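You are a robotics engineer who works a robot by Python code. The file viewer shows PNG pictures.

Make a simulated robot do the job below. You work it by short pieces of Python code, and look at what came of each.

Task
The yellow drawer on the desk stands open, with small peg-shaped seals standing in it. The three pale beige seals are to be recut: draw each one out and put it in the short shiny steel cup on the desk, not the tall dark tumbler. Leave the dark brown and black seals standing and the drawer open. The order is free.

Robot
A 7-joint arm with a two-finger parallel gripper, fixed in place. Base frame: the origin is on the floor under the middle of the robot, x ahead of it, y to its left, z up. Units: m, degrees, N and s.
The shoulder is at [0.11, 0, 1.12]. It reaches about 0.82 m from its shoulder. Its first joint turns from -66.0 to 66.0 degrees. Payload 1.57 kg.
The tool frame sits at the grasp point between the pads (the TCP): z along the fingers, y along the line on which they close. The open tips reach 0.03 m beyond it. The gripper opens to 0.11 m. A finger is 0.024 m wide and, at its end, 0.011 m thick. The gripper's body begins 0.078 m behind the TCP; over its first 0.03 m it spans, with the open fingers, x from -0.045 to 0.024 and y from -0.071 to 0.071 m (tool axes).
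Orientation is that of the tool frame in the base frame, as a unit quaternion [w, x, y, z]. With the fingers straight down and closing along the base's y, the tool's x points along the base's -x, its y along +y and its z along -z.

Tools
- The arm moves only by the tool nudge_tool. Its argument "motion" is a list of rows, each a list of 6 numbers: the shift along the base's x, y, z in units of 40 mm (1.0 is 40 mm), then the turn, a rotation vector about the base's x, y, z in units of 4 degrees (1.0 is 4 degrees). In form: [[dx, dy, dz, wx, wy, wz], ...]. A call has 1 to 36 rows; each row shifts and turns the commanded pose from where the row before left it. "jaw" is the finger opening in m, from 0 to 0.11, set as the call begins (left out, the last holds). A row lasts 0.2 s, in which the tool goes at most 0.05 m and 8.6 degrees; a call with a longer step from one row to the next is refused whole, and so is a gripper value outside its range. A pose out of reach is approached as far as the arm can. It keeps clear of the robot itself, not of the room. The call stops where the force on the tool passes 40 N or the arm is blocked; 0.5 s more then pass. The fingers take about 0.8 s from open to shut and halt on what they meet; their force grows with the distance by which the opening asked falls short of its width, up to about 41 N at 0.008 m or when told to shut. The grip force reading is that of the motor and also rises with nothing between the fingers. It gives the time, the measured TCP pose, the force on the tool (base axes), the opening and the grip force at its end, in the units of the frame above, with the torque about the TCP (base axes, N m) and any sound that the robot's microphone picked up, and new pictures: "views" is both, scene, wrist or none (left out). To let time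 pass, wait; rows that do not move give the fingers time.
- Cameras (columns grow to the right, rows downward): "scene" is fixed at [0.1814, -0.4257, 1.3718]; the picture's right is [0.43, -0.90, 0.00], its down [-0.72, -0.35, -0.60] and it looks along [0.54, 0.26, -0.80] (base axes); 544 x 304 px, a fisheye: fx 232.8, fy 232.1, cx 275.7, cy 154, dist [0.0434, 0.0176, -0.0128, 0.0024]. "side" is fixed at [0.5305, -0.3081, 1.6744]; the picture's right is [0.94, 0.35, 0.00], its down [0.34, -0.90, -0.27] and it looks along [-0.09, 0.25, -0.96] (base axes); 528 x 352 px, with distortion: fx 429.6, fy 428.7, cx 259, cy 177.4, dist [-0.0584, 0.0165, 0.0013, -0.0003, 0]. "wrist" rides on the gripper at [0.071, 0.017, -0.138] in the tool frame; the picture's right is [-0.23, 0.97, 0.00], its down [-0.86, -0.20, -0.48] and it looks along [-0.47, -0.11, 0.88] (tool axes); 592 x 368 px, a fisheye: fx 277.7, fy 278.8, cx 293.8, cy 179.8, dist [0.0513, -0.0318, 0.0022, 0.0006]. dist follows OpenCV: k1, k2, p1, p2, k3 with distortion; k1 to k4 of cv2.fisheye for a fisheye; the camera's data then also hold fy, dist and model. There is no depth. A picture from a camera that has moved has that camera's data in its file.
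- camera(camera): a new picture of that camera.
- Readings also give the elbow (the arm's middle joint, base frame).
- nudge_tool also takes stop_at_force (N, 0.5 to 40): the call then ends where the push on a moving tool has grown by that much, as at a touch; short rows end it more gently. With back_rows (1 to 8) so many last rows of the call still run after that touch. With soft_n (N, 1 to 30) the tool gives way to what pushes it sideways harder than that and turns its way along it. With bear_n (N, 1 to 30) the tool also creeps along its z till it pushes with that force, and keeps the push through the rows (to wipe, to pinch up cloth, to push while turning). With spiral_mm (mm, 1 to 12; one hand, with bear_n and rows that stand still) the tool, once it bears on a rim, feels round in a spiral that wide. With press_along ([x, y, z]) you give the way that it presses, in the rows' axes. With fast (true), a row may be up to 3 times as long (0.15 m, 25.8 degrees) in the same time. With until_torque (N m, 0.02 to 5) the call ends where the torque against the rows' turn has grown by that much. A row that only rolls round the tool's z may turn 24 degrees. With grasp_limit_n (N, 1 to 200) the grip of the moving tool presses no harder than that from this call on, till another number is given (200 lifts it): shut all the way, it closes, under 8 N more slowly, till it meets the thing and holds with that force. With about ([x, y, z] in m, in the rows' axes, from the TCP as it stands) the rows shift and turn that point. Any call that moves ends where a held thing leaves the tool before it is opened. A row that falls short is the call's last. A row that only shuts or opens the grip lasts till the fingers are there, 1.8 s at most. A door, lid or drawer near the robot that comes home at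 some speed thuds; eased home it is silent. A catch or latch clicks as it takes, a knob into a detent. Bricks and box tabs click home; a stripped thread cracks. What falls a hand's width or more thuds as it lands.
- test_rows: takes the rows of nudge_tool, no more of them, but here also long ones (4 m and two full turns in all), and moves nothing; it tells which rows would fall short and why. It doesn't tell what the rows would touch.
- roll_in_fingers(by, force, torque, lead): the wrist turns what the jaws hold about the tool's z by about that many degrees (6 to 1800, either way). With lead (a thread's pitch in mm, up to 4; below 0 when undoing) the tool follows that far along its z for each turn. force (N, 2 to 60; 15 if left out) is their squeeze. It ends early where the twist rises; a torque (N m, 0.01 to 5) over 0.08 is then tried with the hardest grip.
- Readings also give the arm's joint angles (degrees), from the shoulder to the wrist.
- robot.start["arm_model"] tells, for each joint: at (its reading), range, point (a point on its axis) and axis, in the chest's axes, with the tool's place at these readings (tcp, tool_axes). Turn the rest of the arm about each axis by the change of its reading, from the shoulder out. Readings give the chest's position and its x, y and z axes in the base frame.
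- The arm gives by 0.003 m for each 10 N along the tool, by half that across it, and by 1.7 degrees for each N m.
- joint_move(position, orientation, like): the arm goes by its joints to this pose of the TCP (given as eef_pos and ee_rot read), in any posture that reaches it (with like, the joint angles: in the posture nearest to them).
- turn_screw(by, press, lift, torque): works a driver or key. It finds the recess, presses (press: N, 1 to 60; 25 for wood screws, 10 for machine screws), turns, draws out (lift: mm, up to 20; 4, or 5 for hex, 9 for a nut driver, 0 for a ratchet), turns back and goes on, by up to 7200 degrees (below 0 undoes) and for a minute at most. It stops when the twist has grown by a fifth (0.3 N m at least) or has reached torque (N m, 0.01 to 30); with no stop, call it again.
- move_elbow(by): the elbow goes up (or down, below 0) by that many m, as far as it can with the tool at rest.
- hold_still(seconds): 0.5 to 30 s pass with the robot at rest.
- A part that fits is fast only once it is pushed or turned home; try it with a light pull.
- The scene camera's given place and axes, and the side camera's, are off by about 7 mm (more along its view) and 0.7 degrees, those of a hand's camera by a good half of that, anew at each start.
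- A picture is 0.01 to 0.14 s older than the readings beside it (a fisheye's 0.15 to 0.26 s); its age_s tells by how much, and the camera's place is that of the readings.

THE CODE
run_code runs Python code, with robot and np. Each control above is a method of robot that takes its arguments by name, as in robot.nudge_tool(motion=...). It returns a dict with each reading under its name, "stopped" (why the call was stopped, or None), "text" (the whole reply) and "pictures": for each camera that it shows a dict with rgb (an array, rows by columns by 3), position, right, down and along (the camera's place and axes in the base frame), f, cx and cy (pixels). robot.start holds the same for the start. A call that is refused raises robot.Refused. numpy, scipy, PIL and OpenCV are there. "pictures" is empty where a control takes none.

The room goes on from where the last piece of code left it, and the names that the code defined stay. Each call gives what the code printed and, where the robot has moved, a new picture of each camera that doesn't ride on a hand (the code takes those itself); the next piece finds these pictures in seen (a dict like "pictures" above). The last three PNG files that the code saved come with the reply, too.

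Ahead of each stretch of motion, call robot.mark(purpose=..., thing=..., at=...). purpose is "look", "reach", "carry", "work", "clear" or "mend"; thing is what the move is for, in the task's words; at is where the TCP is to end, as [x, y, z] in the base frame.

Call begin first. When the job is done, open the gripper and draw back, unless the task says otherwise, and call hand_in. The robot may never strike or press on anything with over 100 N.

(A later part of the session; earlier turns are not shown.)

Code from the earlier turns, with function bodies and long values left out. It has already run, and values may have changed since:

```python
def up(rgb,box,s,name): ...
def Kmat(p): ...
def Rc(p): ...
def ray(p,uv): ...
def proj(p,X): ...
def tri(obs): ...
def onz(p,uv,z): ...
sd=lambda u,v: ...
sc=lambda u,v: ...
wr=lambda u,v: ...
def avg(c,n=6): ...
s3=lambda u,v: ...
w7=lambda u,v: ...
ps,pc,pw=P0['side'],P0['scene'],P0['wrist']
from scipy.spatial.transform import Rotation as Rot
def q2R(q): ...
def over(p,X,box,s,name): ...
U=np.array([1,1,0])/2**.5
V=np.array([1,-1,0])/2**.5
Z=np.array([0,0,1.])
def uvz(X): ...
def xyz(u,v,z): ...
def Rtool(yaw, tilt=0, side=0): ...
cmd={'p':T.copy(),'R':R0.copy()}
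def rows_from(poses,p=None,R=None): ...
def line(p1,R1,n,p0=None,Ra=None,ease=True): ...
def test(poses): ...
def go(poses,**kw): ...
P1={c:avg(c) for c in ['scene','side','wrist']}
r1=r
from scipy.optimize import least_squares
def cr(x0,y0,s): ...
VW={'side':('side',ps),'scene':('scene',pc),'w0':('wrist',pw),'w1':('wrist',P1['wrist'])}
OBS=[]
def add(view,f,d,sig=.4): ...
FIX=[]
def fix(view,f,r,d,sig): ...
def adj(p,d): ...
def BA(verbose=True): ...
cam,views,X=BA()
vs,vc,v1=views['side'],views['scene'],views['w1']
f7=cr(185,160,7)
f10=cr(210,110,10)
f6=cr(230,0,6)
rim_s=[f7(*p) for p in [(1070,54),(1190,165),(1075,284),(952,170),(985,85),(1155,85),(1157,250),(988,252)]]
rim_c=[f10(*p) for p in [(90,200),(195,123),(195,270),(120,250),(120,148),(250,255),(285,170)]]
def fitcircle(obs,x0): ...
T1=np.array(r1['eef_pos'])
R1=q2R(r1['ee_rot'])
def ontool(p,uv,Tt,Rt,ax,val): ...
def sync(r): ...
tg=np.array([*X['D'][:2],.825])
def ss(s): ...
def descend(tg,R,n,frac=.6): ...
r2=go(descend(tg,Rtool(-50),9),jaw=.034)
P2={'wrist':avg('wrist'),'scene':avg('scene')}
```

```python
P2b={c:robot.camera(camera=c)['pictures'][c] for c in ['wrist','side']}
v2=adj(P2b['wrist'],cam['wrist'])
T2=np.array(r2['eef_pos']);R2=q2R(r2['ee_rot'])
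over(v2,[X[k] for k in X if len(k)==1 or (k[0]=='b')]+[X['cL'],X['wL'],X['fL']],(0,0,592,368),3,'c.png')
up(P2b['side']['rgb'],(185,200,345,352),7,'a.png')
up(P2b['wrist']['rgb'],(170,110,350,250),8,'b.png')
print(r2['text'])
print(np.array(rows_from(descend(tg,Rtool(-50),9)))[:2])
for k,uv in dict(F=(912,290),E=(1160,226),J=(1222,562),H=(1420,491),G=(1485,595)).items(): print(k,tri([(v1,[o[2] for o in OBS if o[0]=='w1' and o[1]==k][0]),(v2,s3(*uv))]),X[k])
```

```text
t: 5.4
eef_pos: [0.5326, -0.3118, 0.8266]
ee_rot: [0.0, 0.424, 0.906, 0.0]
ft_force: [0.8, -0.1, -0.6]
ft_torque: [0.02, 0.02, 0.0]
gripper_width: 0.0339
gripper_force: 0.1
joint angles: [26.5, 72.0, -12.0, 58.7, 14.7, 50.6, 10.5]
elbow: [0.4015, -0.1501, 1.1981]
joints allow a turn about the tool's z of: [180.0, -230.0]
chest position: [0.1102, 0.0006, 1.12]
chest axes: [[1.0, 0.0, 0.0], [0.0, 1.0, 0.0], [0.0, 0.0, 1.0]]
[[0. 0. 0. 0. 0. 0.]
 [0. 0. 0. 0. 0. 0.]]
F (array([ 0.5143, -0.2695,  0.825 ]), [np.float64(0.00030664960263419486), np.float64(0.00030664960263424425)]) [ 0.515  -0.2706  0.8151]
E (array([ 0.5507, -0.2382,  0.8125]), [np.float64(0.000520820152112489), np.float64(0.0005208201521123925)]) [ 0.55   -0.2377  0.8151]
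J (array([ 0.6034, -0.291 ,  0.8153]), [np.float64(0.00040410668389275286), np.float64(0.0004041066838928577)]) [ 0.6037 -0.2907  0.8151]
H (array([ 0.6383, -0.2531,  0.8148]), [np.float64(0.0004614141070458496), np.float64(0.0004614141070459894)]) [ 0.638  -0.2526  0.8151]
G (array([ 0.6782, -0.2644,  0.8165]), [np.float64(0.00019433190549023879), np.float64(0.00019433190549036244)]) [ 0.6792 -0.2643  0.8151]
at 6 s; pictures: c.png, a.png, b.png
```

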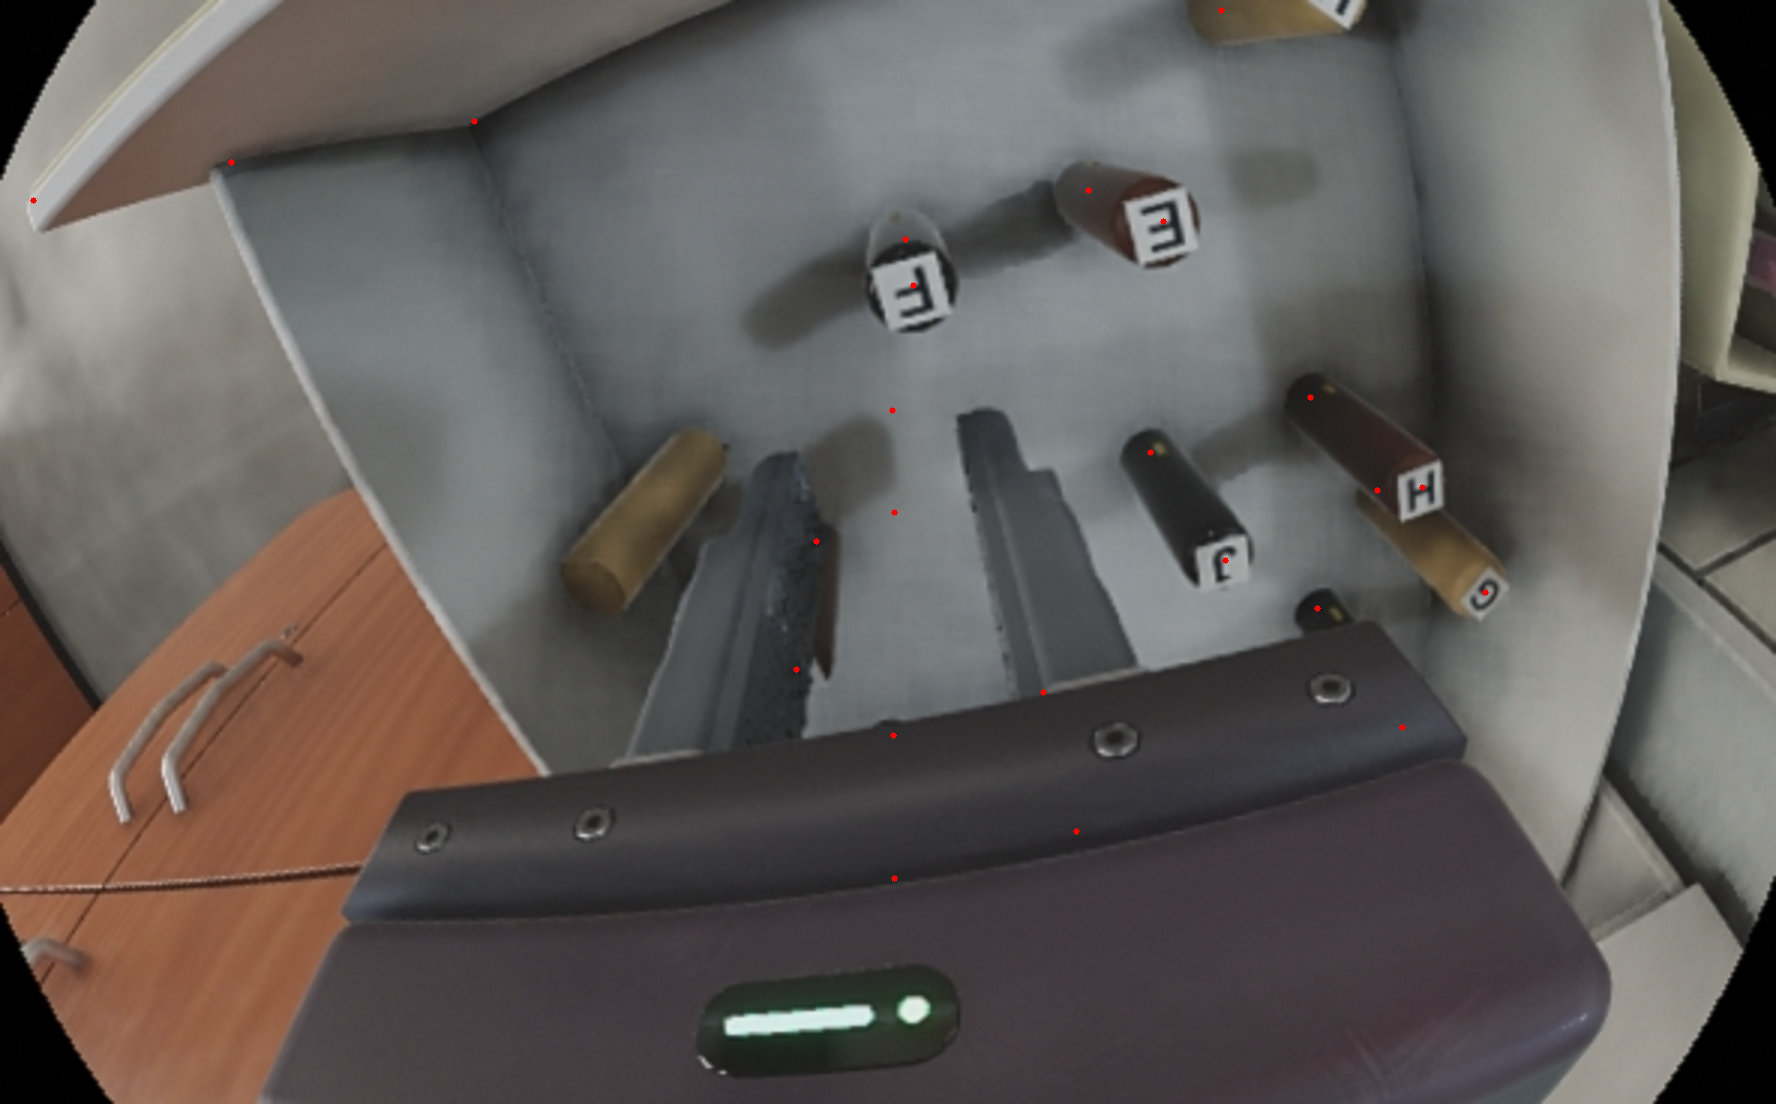

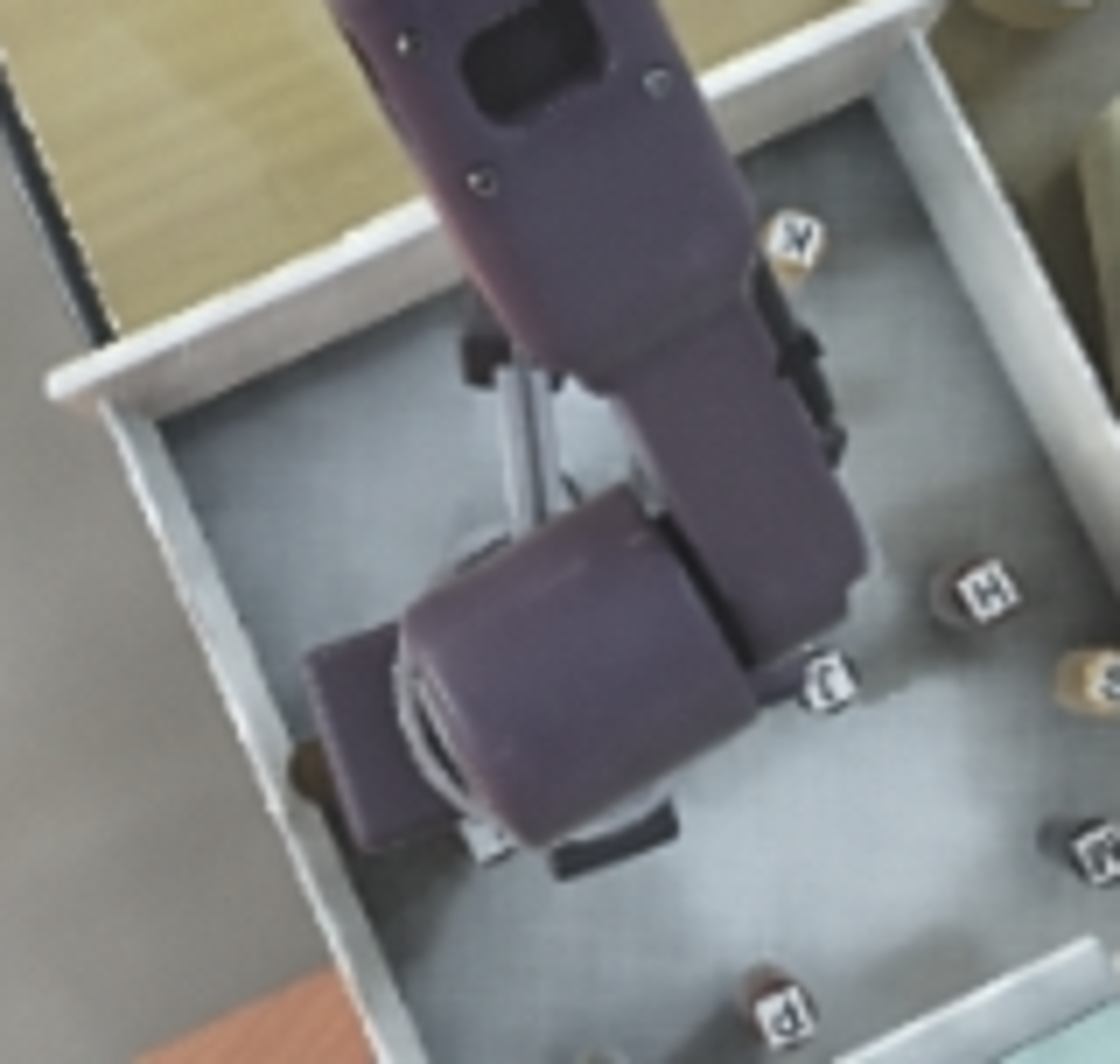

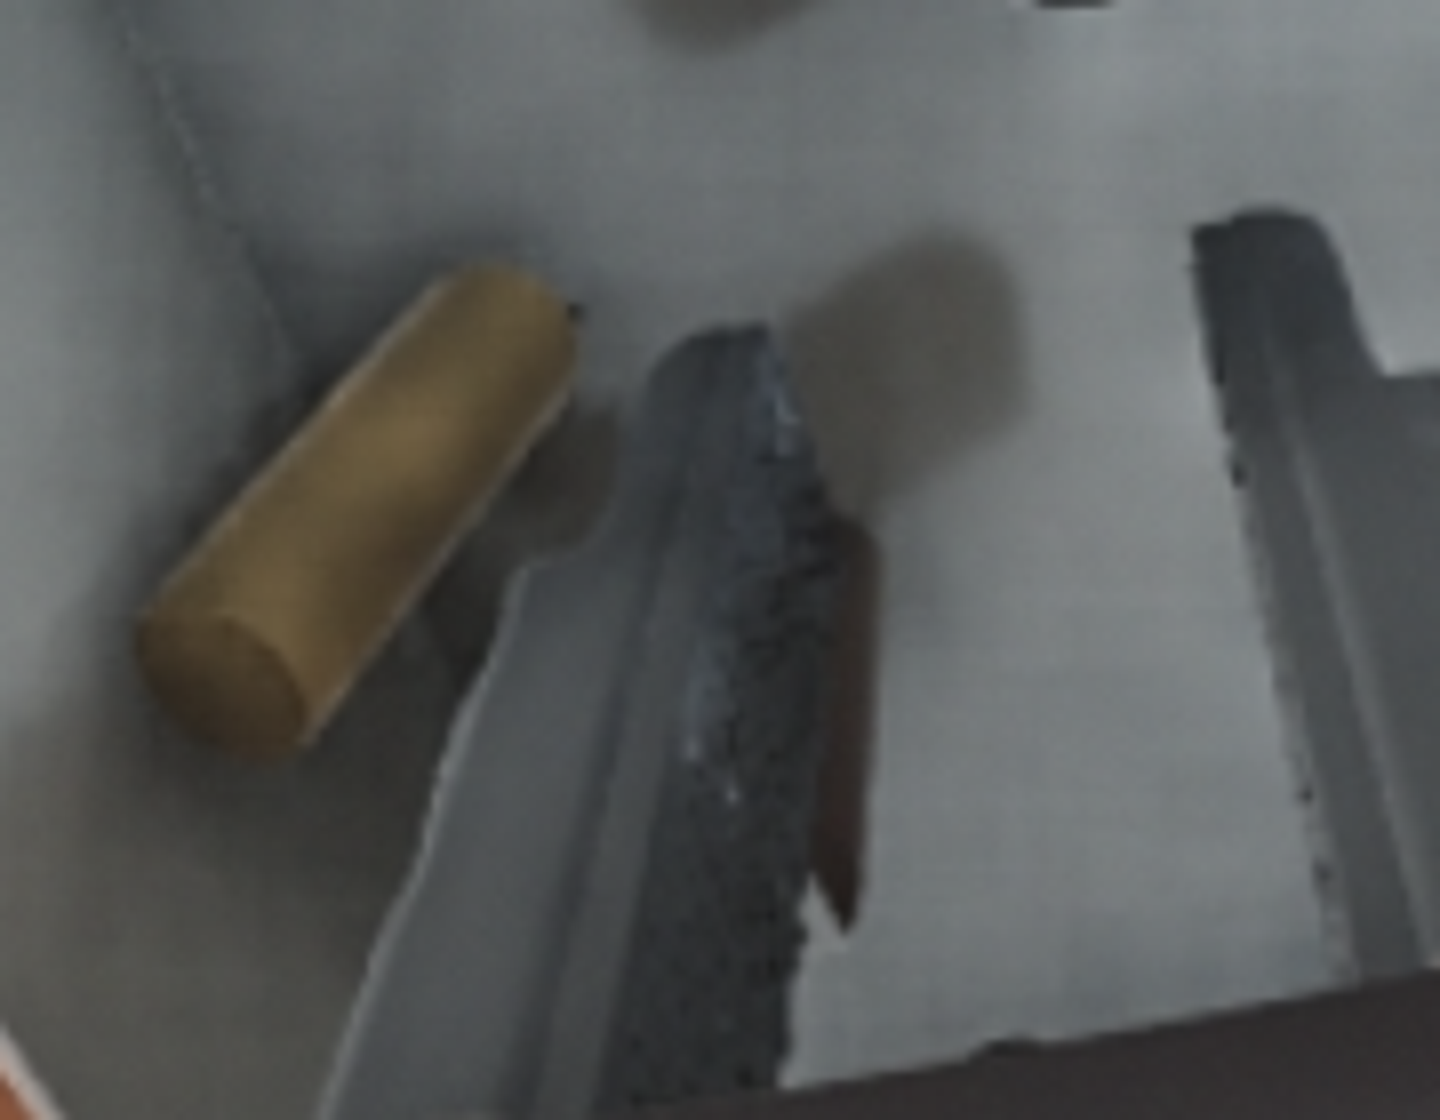

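```python
VW['w2']=('wrist',P2['wrist'])
add('w2',s3,dict(F=(912,290),E=(1160,226),J=(1222,562),H=(1420,491),G=(1485,595),fL=(470,126)),.4)
add('w2',s3,dict(bJ=(1149,456),bH=(1310,400),bE=(1086,193),bM=(1320,612)),.8)
cam,views,X=BA()
vs,vc,v1,v2=[views[k] for k in('side','scene','w1','w2')]
f8=cr(170,110,8)
print('wall L floor',[uvz(onz(v2,s3(*p),X['bD'][2])) for p in [(470,126),(545,310),(615,462),(680,585)]])
print('wall L top',[uvz(onz(v2,s3(*p),.8447)) for p in [(220,175),(360,480),(550,772)]])
def raydist(p,uv,a,d):
    o,e=ray(p,uv);n=np.cross(d,e);return (o-a)@n/np.linalg.norm(n)
def resD(x):
    a=x[:3];b=x[3:6];d=(a-b)/np.linalg.norm(a-b);r=.0088;o=[]
    for p in [(165,580),(300,432),(445,280),(320,728),(440,560),(570,385)]:o.append((abs(raydist(v2,f8(*p),a,d))-r)/.0003)
    for c,pp in [(a,[(135,645),(190,606),(270,645),(308,720),(265,762),(170,715)]),(b,[(490,260),(545,280),(580,345)])]:
        for p in pp:
            oo,e=ray(v2,f8(*p));q=oo+e*((c-oo)@d)/(e@d);o.append((np.linalg.norm(q-c)-r)/.0005)
    o.append((np.linalg.norm(a-b)-.06)/.0005);o.append((b[2]-r*np.sqrt(1-d[2]**2)-X['bD'][2])/.001)
    o+=list((proj(vs,a)[0]-cr(185,200,7)(318,772))/1.)
    return np.array(o)
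s=least_squares(resD,np.r_[xyz(.085,.6,.805),xyz(.11,.6,.76)]);Da,Db=s.x[:3],s.x[3:]
print(uvz(Da),uvz(Db),s.fun.round(1));dD=(Da-Db)/np.linalg.norm(Da-Db);print(uvz(dD),np.degrees(np.arccos(dD[2])))
```

```text
rms 0.5418822203506101 max 2.2039511487575965 {'side': array([-0.0028,  0.0029,  0.0072,  0.0082,  0.0053, -0.0071]), 'scene': array([ 0.0024, -0.0043, -0.0041, -0.0046, -0.003 ,  0.0022]), 'wrist': array([-0.0005, -0.0024, -0.0026, -0.0005,  0.0031, -0.0028])} [-0.0004  0.0008 -0.    ]
D [ 0.533  -0.3136  0.8152] [0.1551 0.5986 0.8152] [0.0006 0.0007 0.0018]
E [ 0.5499 -0.2381  0.8152] [0.2205 0.5572 0.8152] [0.0007 0.0007 0.0018]
F [ 0.5151 -0.2708  0.8152] [0.1727 0.5558 0.8152] [0.0006 0.0007 0.0018]
G [ 0.6793 -0.2644  0.8152] [0.2934 0.6673 0.8152] [0.001  0.0009 0.0018]
H [ 0.6379 -0.2529  0.8152] [0.2722 0.6299 0.8152] [0.0009 0.0008 0.0018]
J [ 0.6035 -0.2909  0.8152] [0.221  0.6324 0.8152] [0.0008 0.0008 0.0018]
K [ 0.5566 -0.1789  0.8152] [0.2671 0.5201 0.8152] [0.0008 0.0007 0.0018]
L [ 0.5312 -0.3597  0.8152] [0.1213 0.6299 0.8152] [0.0006 0.0008 0.0018]
M [ 0.6891 -0.3083  0.8152] [0.2693 0.7052 0.8152] [0.001  0.001  0.0018]
P [ 0.6216 -0.3776  0.8152] [0.1725 0.7066 0.8152] [0.0009 0.001  0.0018]
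R [ 0.5854 -0.4164  0.8152] [0.1195 0.7083 0.8152] [0.0008 0.0011 0.0018]
bD [ 0.533  -0.3136  0.7546] [0.1551 0.5986 0.7546] [0.0006 0.0007 0.0021]
cL [ 0.3869 -0.2918  0.8846] [0.0673 0.4799 0.8846] [0.0006 0.0006 0.0015]
cLb [ 0.3882 -0.2919  0.7401] [0.0681 0.4809 0.7401] [0.0034 0.0013 0.0091]
cR [ 0.5711 -0.1085  0.8833] [0.3271 0.4805 0.8833] [0.0012 0.0012 0.003 ]
fL [ 0.3989 -0.2876  0.7574] [0.0787 0.4854 0.7574] [0.0011 0.0008 0.0029]
h2 [ 0.6667 -0.327   0.9517] [0.2402 0.7027 0.9517] [0.0013 0.0011 0.0029]
ph1 [ 0.6334 -0.107   0.8431] [0.3722 0.5236 0.8431] [0.0014 0.0012 0.0027]
ph2 [ 0.6722 -0.1874  0.8448] [0.3428 0.6079 0.8448] [0.0014 0.001  0.0028]
wL [ 0.3947 -0.2906  0.8448] [0.0736 0.4846 0.8448] [0.0009 0.0008 0.0031]
wall L floor [array([0.0773, 0.4849, 0.7546]), array([0.0763, 0.5391, 0.7546]), array([0.0759, 0.5865, 0.7546]), array([0.0768, 0.6299, 0.7546])]
wall L top [array([0.0705, 0.4844, 0.8447]), array([0.0696, 0.5463, 0.8447]), array([0.0704, 0.6194, 0.8447])]
[0.0867 0.5934 0.8162] [0.1119 0.5859 0.7603] [ 0.6 -0.6 -2.4  0.7 -1.4 -3.5  0.1 -0.1  2.6  0.1  1.2  3.3  2.7 -8.2
  3.9  3.7  1.9  0.1 -1.8]
[-0.4084  0.1216  0.9047] 25.220331695685502
at 6 s; pictures: none, as the robot has not moved
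```

```python
def resD(x):
    a=x[:3];b=x[3:6];d=(a-b)/np.linalg.norm(a-b);r=x[6];o=[]
    for p in [(165,580),(300,432),(445,280),(320,728),(440,560),(570,385)]:o.append((abs(raydist(v2,f8(*p),a,d))-r)/.0003)
    for c,pp in [(a,[(135,645),(190,606),(270,645),(308,720),(265,762),(170,715)]),(b,[(490,260),(545,280),(580,345)])]:
        for p in pp:
            oo,e=ray(v2,f8(*p));q=oo+e*((c-oo)@d)/(e@d);o.append((np.linalg.norm(q-c)-r)/.0005)
    o.append((np.linalg.norm(a-b)-.06)/.001);o.append((b[2]-r*np.sqrt(1-d[2]**2)-X['bD'][2])/.001)
    o.append((a@U-r*np.sqrt(1-(d@U)**2)-.0765)/.001)
    o+=list((proj(vs,a)[0]-cr(185,200,7)(318,772))/1.5)
    return np.array(o)
for b0 in [(.11,.6,.76),(.10,.59,.76),(.095,.585,.76)]:
    s=least_squares(resD,np.r_[xyz(.085,.595,.812),xyz(*b0),.0085]);Da,Db=s.x[:3],s.x[3:6]
    dD=(Da-Db)/np.linalg.norm(Da-Db);print(uvz(Da),uvz(Db),s.x[6],s.fun.round(1),uvz(dD),np.degrees(np.arccos(dD[2])))
print(uvz(onz(v2,f8(515,325),.758)),uvz(onz(v2,f8(222,685),.815)))
```

```text
[0.0849 0.5948 0.8134] [0.1012 0.592  0.7567] 0.008718470457336513 [ 1.8  0.8 -0.9  1.4  0.3 -0.4 -0.6 -1.1 -0.6 -0.3 -0.3 -1.3 -0.2  0.1
 -0.6 -1.  -0.3  0.  -0.3 -0.5] [-0.277   0.049   0.9596] 16.339072498306404
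[0.0849 0.5948 0.8134] [0.1012 0.592  0.7567] 0.008718471468736548 [ 1.8  0.8 -0.9  1.4  0.3 -0.4 -0.6 -1.1 -0.6 -0.3 -0.3 -1.3 -0.2  0.1
 -0.6 -1.  -0.3  0.  -0.3 -0.5] [-0.277   0.049   0.9596] 16.339103456087
[0.0849 0.5948 0.8134] [0.1012 0.592  0.7567] 0.0087184705089409 [ 1.8  0.8 -0.9  1.4  0.3 -0.4 -0.6 -1.1 -0.6 -0.3 -0.3 -1.3 -0.2  0.1
 -0.6 -1.  -0.3  0.  -0.3 -0.5] [-0.277   0.049   0.9596] 16.339074057135583
[0.1029 0.591  0.758 ] [0.086  0.5943 0.815 ]
at 6 s; pictures: none, as the robot has not moved
```

```python
gD=xyz(.0935,.594,.819)
robot.mark(purpose='mend',thing='pale beige seal (D), tipped against the drawer wall',at=[float(a) for a in gD])
sync(r2);p0=cmd['p'].copy();pre=xyz(.0945,.594,.892)
poses=[];n=17
for i in range(1,n+1):
    s=i/n;a=ss((s-.28)/.72);h=ss(s/.5)
    p=p0+(pre-p0)*np.array([a,a,h])+Z*.012*np.sin(np.pi*s)**2
    poses.append((p,Rtool(-50-85*a)))
print(test(poses))
r3=go(poses)
P3={'wrist':avg('wrist'),'scene':avg('scene')};v3=adj(P3['wrist'],cam['wrist'])
over(v3,[Da,Db]+[X[k] for k in 'LFREP'],(0,0,592,368),3,'c.png')
up(P3['scene']['rgb'],(210,110,350,230),8,'b.png');print(uvz(r3['eef_pos']))
```

```text
every row is in reach
Traceback (most recent call last):
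  File "code13", line 10, in <module>
    r3=go(poses)
  File "code5", line 3, in go
    r=robot.nudge_tool(motion=rows_from(poses),**kw)
Refused: row 9 steps farther than a row can; nothing moved
at 6 s; pictures: scene, side
```

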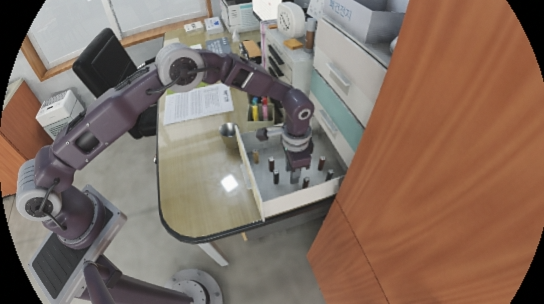

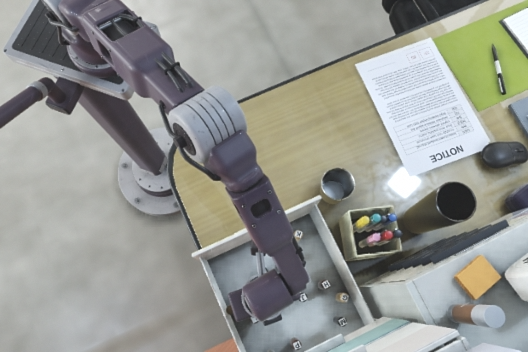

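```python
poses=[];n=22
for i in range(1,n+1):
    s=i/n;a=ss((s-.28)/.72);h=ss(s/.5)
    p=p0+(pre-p0)*np.array([a,a,h])+Z*.008*np.sin(np.pi*s)**2
    poses.append((p,Rtool(-50-85*a)))
r3=go(poses)
P3={'wrist':avg('wrist'),'scene':avg('scene')};v3=adj(P3['wrist'],cam['wrist'])
over(v3,[Da,Db]+[X[k] for k in 'LFREP'],(0,0,592,368),3,'c.png')
up(P3['scene']['rgb'],(210,110,350,230),8,'b.png');print(uvz(r3['eef_pos']))
```

```text
t: 10.4
eef_pos: [0.4889, -0.3544, 0.8918]
ee_rot: [-0.001, 0.923, 0.384, 0.001]
ft_force: [-0.5, 0.2, 1.1]
ft_torque: [0.01, 0.01, -0.04]
gripper_width: 0.0339
gripper_force: 0.0
joint angles: [26.5, 66.5, -28.7, 60.7, 30.9, 59.7, 79.2]
elbow: [0.3853, -0.1525, 1.2314]
joints allow a turn about the tool's z of: [100.0, -300.0]
chest position: [0.1102, 0.0006, 1.12]
chest axes: [[1.0, 0.0, 0.0], [0.0, 1.0, 0.0], [0.0, 0.0, 1.0]]
[0.0951 0.5963 0.8918]
at 10 s; pictures: scene, side, c.png, b.png
```

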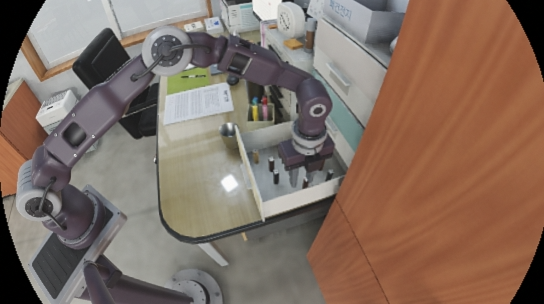

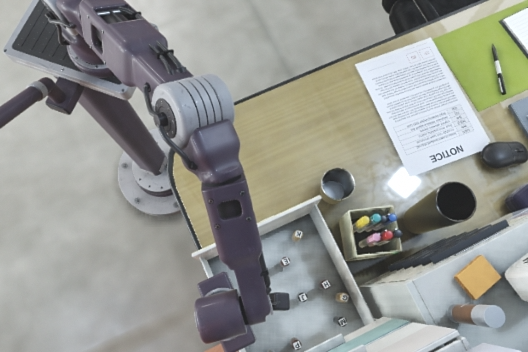

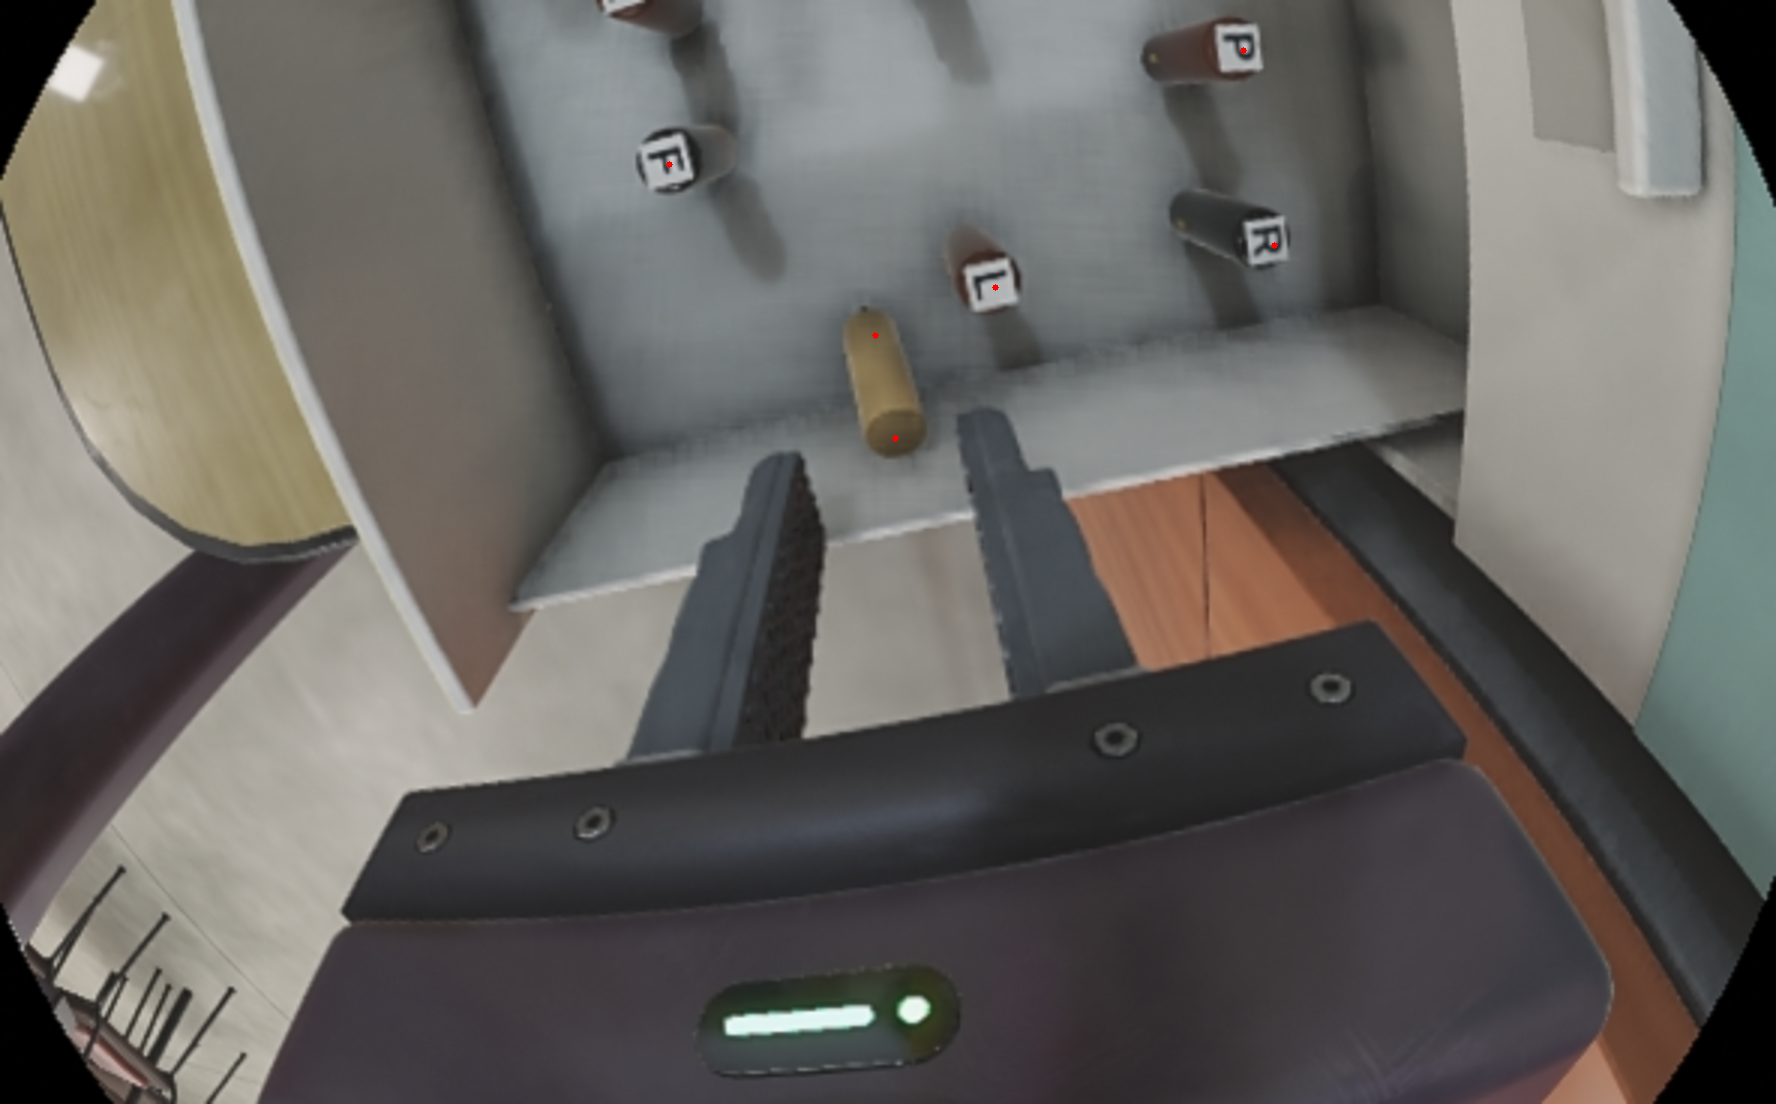

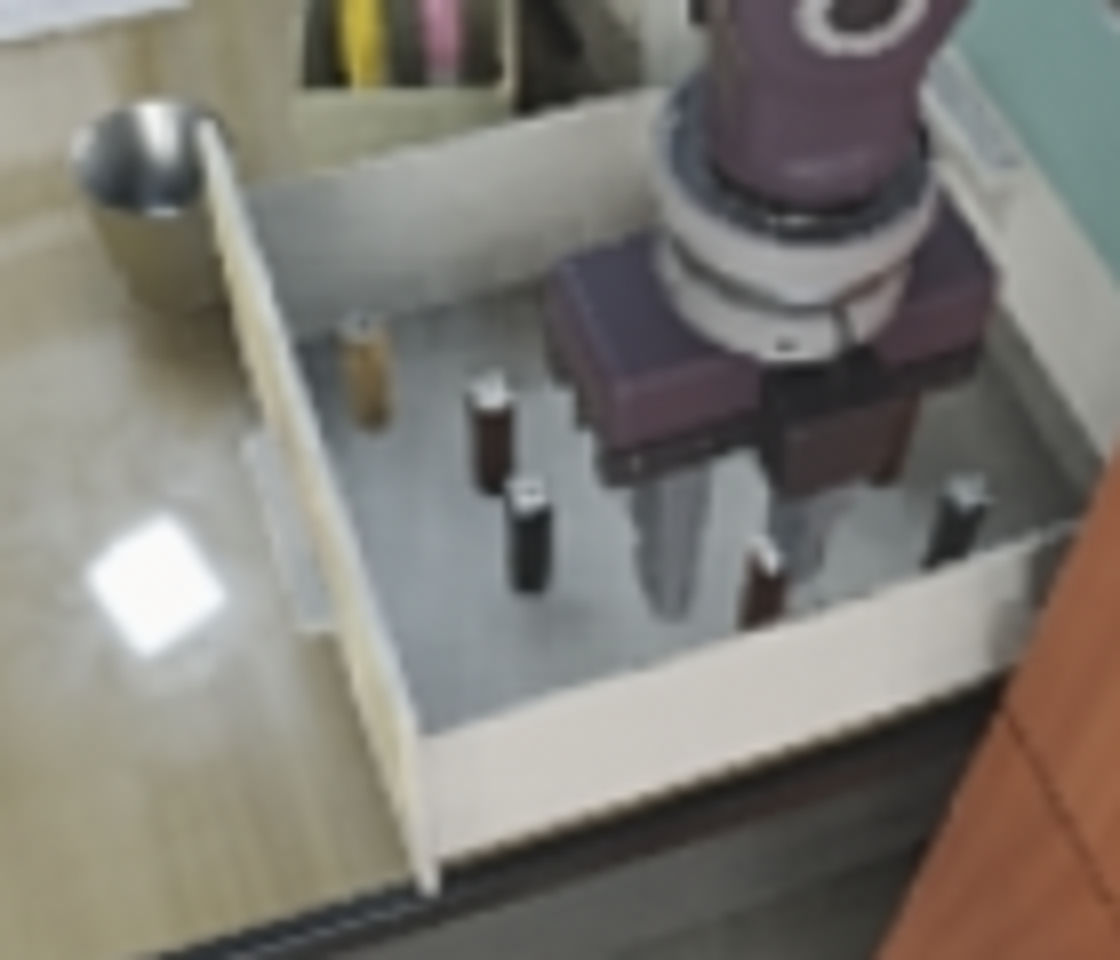

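```python
VW['w3']=('wrist',P3['wrist'])
add('w3',s3,dict(F=(667,161),L=(991,284),R=(1266,241),P=(1238,49),Dup=(895,433),fL=(610,459)),.4)
add('w2',f8,dict(Dup=(222,685)),.5)
cam,views,X=BA()
vs,vc,v1,v2,v3=[views[k] for k in('side','scene','w1','w2','w3')]
print('wall floor',[uvz(onz(v3,s3(*p),X['bD'][2])) for p in [(610,459),(1000,375),(1378,305)]])
print('wall top',[uvz(onz(v3,s3(*p),.845)) for p in [(515,603),(900,526),(1250,455)]])
v3n=adj(P3['wrist'],cam['wrist']);print(uvz(onz(v3n,s3(895,433),X['Dup'][2])),uvz(onz(v3n,s3(870,332),.757)))
```

```text
rms 0.5628462416352455 max 2.2001009120941717 {'side': array([-0.0025,  0.0031,  0.007 ,  0.0077,  0.0057, -0.0069]), 'scene': array([ 0.0025, -0.0039, -0.0037, -0.0057, -0.0025,  0.0018]), 'wrist': array([-0.0005, -0.0021, -0.0028, -0.0004,  0.0019, -0.0034])} [-0.0004  0.0008 -0.    ]
D [ 0.533  -0.3133  0.8155] [0.1554 0.5984 0.8155] [0.0005 0.0006 0.0015]
E [ 0.55   -0.2378  0.8155] [0.2208 0.5571 0.8155] [0.0006 0.0005 0.0015]
F [ 0.5153 -0.2705  0.8155] [0.1731 0.5557 0.8155] [0.0005 0.0005 0.0015]
G [ 0.6793 -0.2641  0.8155] [0.2936 0.6671 0.8155] [0.0009 0.0008 0.0015]
H [ 0.6379 -0.2526  0.8155] [0.2725 0.6297 0.8155] [0.0008 0.0007 0.0015]
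J [ 0.6035 -0.2905  0.8155] [0.2213 0.6322 0.8155] [0.0007 0.0006 0.0015]
K [ 0.5567 -0.1786  0.8155] [0.2673 0.5199 0.8155] [0.0007 0.0006 0.0015]
L [ 0.5312 -0.3592  0.8155] [0.1216 0.6296 0.8155] [0.0005 0.0006 0.0015]
M [ 0.6891 -0.3079  0.8155] [0.2695 0.705  0.8155] [0.0009 0.0008 0.0015]
P [ 0.6213 -0.3773  0.8155] [0.1725 0.7061 0.8155] [0.0007 0.0008 0.0015]
R [ 0.5851 -0.4154  0.8155] [0.12   0.7075 0.8155] [0.0006 0.0008 0.0015]
bD [ 0.533  -0.3133  0.755 ] [0.1554 0.5984 0.755 ] [0.0005 0.0006 0.0018]
Dup [ 0.4811 -0.361   0.8122] [0.0849 0.5954 0.8122] [0.0005 0.0007 0.0018]
cL [ 0.387  -0.2915  0.8847] [0.0675 0.4798 0.8847] [0.0005 0.0005 0.0014]
cLb [ 0.3884 -0.2915  0.7401] [0.0685 0.4808 0.7401] [0.0034 0.0013 0.0091]
cR [ 0.5711 -0.1083  0.8836] [0.3273 0.4804 0.8836] [0.0011 0.0012 0.0029]
fL [ 0.3984 -0.2877  0.7547] [0.0783 0.4851 0.7547] [0.0009 0.0006 0.0024]
h2 [ 0.6668 -0.3267  0.9517] [0.2405 0.7025 0.9517] [0.0013 0.001  0.0028]
ph1 [ 0.6333 -0.1068  0.8437] [0.3723 0.5234 0.8437] [0.0013 0.0011 0.0026]
ph2 [ 0.6722 -0.1872  0.8453] [0.3429 0.6076 0.8453] [0.0013 0.0009 0.0026]
wL [ 0.3947 -0.2904  0.8445] [0.0738 0.4844 0.8445] [0.0009 0.0007 0.003 ]
wall floor [array([0.0785, 0.4857, 0.755 ]), array([0.0764, 0.6317, 0.755 ]), array([0.077 , 0.7786, 0.755 ])]
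wall top [array([0.0733, 0.4813, 0.845 ]), array([0.0724, 0.5935, 0.845 ]), array([0.0723, 0.6863, 0.845 ])]
[0.0857 0.5953 0.8122] [0.1024 0.5911 0.757 ]
at 10 s; pictures: none, as the robot has not moved
```

```python
gD=xyz(.094,.5945,.820);sync(r3)
robot.mark(purpose='mend',thing='pale beige seal (D), tipped against the drawer wall',at=[float(a) for a in gD])
def slow(tg,R,n,frac=.4):
    p0=cmd['p'];Ra=cmd['R'];rv=Rot.from_matrix(R@Ra.T).as_rotvec();out=[]
    for i in range(1,n+1):
        s=i/n;a=ss(s/frac);out.append((p0+(tg-p0)*np.array([a,a,s]),Rot.from_rotvec(rv*a).as_matrix()@Ra))
    return out
r4=go(slow(gD,Rtool(-135),15),stop_at_force=3)
P4={'wrist':avg('wrist')};v4=adj(P4['wrist'],cam['wrist'])
over(v4,[X['Dup']]+[X[k] for k in 'LFR'],(0,0,592,368),3,'c.png');print(uvz(r4['eef_pos']))
```

```text
t: 13.9
eef_pos: [0.4855, -0.3538, 0.8203]
ee_rot: [-0.001, 0.923, 0.384, 0.002]
ft_force: [-0.5, -0.1, 0.4]
ft_torque: [0.0, 0.0, -0.01]
gripper_width: 0.0339
gripper_force: 0.2
joint angles: [27.7, 74.4, -26.3, 59.4, 32.8, 52.7, 78.2]
elbow: [0.3966, -0.1657, 1.187]
joints allow a turn about the tool's z of: [100.0, -300.0]
chest position: [0.1102, 0.0006, 1.12]
chest axes: [[1.0, 0.0, 0.0], [0.0, 1.0, 0.0], [0.0, 0.0, 1.0]]
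[0.0931 0.5935 0.8203]
at 14 s; pictures: scene, side, c.png
```

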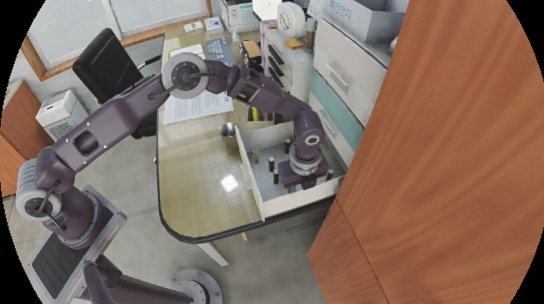

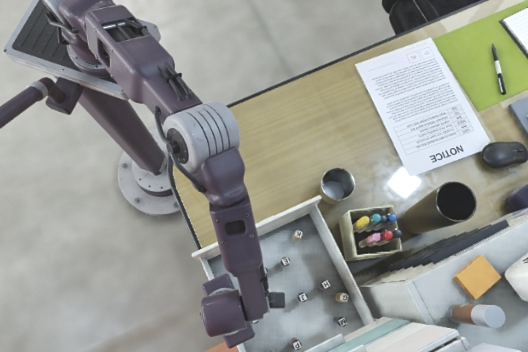

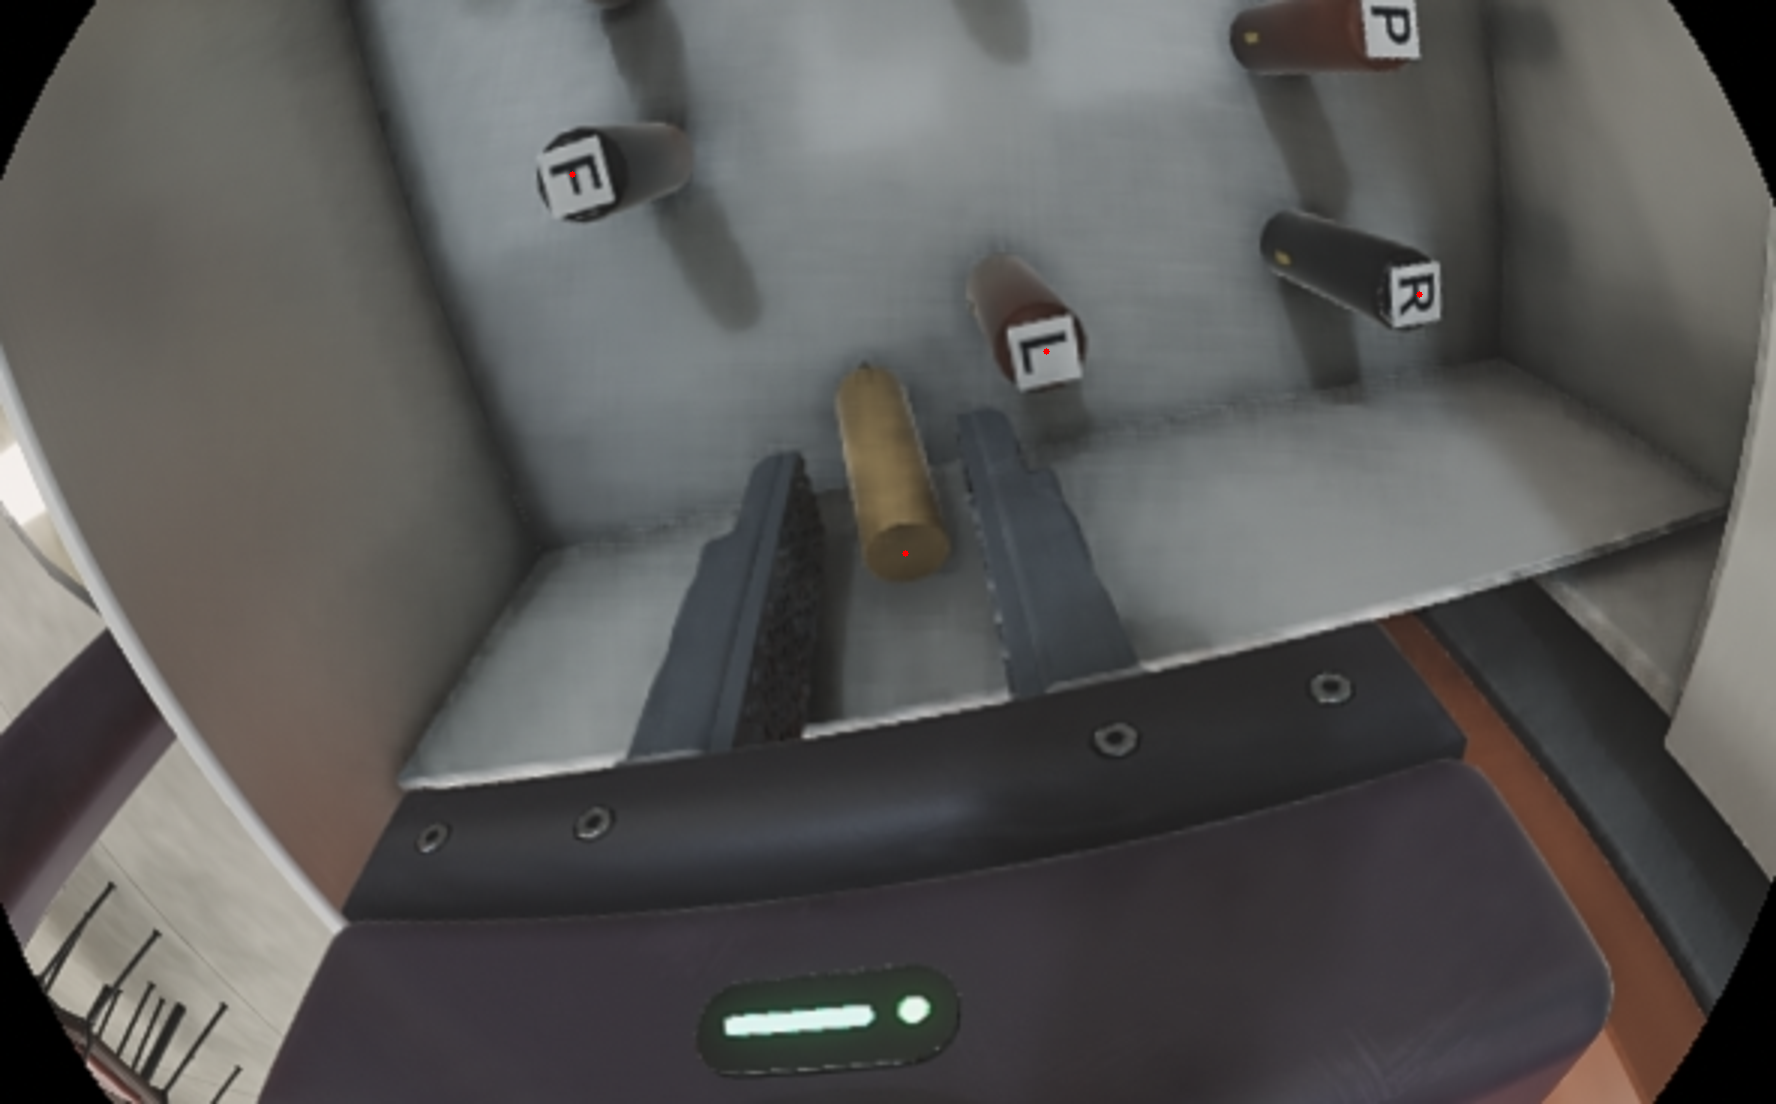

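```python
r5=robot.nudge_tool(motion=[[0]*6],jaw=0,grasp_limit_n=15);print(r5['text'])
P5={'wrist':avg('wrist')};v5=adj(P5['wrist'],cam['wrist'])
over(v5,[],(200,80,400,260),7,'c.png')
```

```text
t: 16.1
eef_pos: [0.4855, -0.3537, 0.8202]
ee_rot: [-0.001, 0.923, 0.385, 0.002]
ft_force: [0.2, 0.1, -0.1]
mean force: [-0.11, -0.03, 0.07]
ft_torque: [0.0, 0.01, 0.0]
gripper_width: 0.0169
gripper_force: 11.9
joint angles: [27.7, 74.4, -26.3, 59.4, 32.8, 52.7, 78.2]
elbow: [0.3966, -0.1657, 1.187]
joints allow a turn about the tool's z of: [100.0, -300.0]
chest position: [0.1102, 0.0006, 1.12]
chest axes: [[1.0, 0.0, 0.0], [0.0, 1.0, 0.0], [0.0, 0.0, 1.0]]
at 16 s; pictures: scene, side, c.png
```

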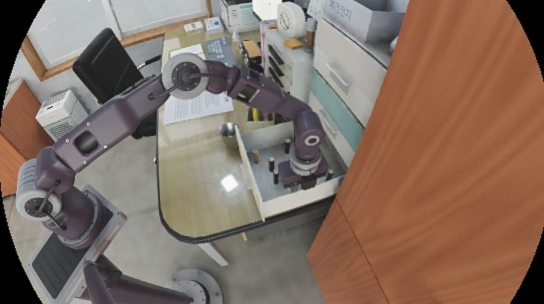

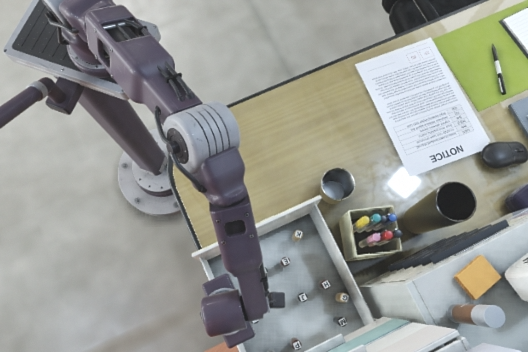

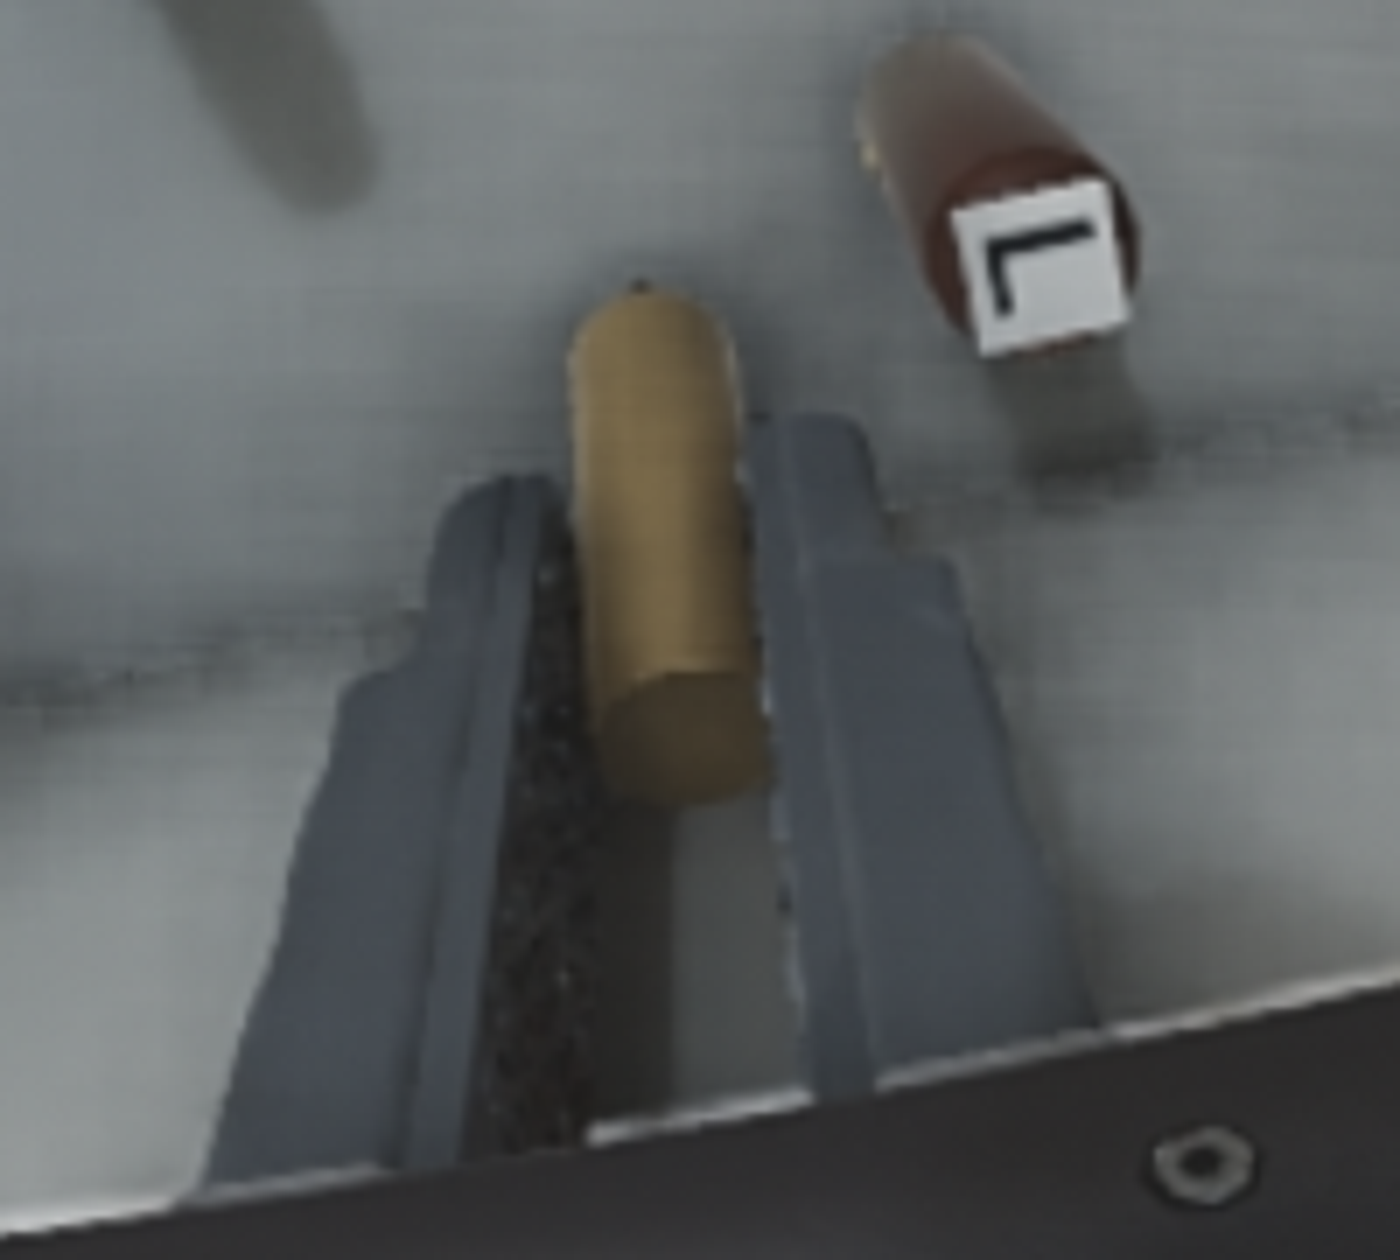

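```python
cup=np.array([.5994,-.053,0])
sync(r5);p0=cmd['p'].copy();end=cup+Z*.925-V*.004
robot.mark(purpose='carry',thing='pale beige seal (D) to the short steel cup',at=[.596,-.05,.812])
poses=[];n=30
for i in range(1,n+1):
    s=i/n;a=ss((s-.25)/.65)
    p=p0+(end-p0)*np.array([a,a,0])+U*.004*ss(s/.12)*(1-a)
    p[2]=p0[2]+(.99-p0[2])*ss(s/.5)+(end[2]-.99)*ss((s-.76)/.24)
    poses.append((p,Rtool(-135+90*a,5*a)))
print(test(poses));print(np.array([uvz(p) for p,_ in poses])[::2])
r6=go(poses)
P6={c:avg(c) for c in ['wrist','scene']};v6=adj(P6['wrist'],cam['wrist'])
circ=lambda c,z,r:[np.array([c[0]+r*np.cos(t),c[1]+r*np.sin(t),z]) for t in np.linspace(0,2*np.pi,16,endpoint=False)]
over(v6,circ(cup,.813,.035)+[X['cR'],X['ph1']],(0,0,592,368),3,'c.png')
over(v6,[],(210,70,390,230),8,'b.png')
```

```text
every row is in reach
[[0.094  0.5934 0.8224]
 [0.0969 0.5934 0.8379]
 [0.0972 0.5934 0.8642]
 [0.0972 0.5934 0.8966]
 [0.1021 0.5911 0.9302]
 [0.1218 0.5818 0.9602]
 [0.1532 0.567  0.9817]
 [0.1926 0.5485 0.99  ]
 [0.2362 0.528  0.99  ]
 [0.2803 0.5072 0.99  ]
 [0.3211 0.488  0.99  ]
 [0.3549 0.4721 0.9899]
 [0.3779 0.4613 0.9755]
 [0.3864 0.4573 0.9495]
 [0.3864 0.4573 0.9284]]
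t: 22.5
eef_pos: [0.598, -0.0513, 0.9258]
ee_rot: [0.041, 0.383, 0.923, -0.012]
ft_force: [0.0, 0.1, -0.7]
ft_torque: [0.06, -0.01, -0.02]
gripper_width: 0.0169
gripper_force: 12.0
joint angles: [-9.9, 53.2, -16.2, 80.5, 13.9, 44.6, 35.9]
elbow: [0.3937, 0.0402, 1.2999]
joints allow a turn about the tool's z of: [160.0, -260.0]
chest position: [0.1102, 0.0006, 1.12]
chest axes: [[1.0, 0.0, 0.0], [0.0, 1.0, 0.0], [0.0, 0.0, 1.0]]
at 23 s; pictures: scene, side, c.png, b.png
```

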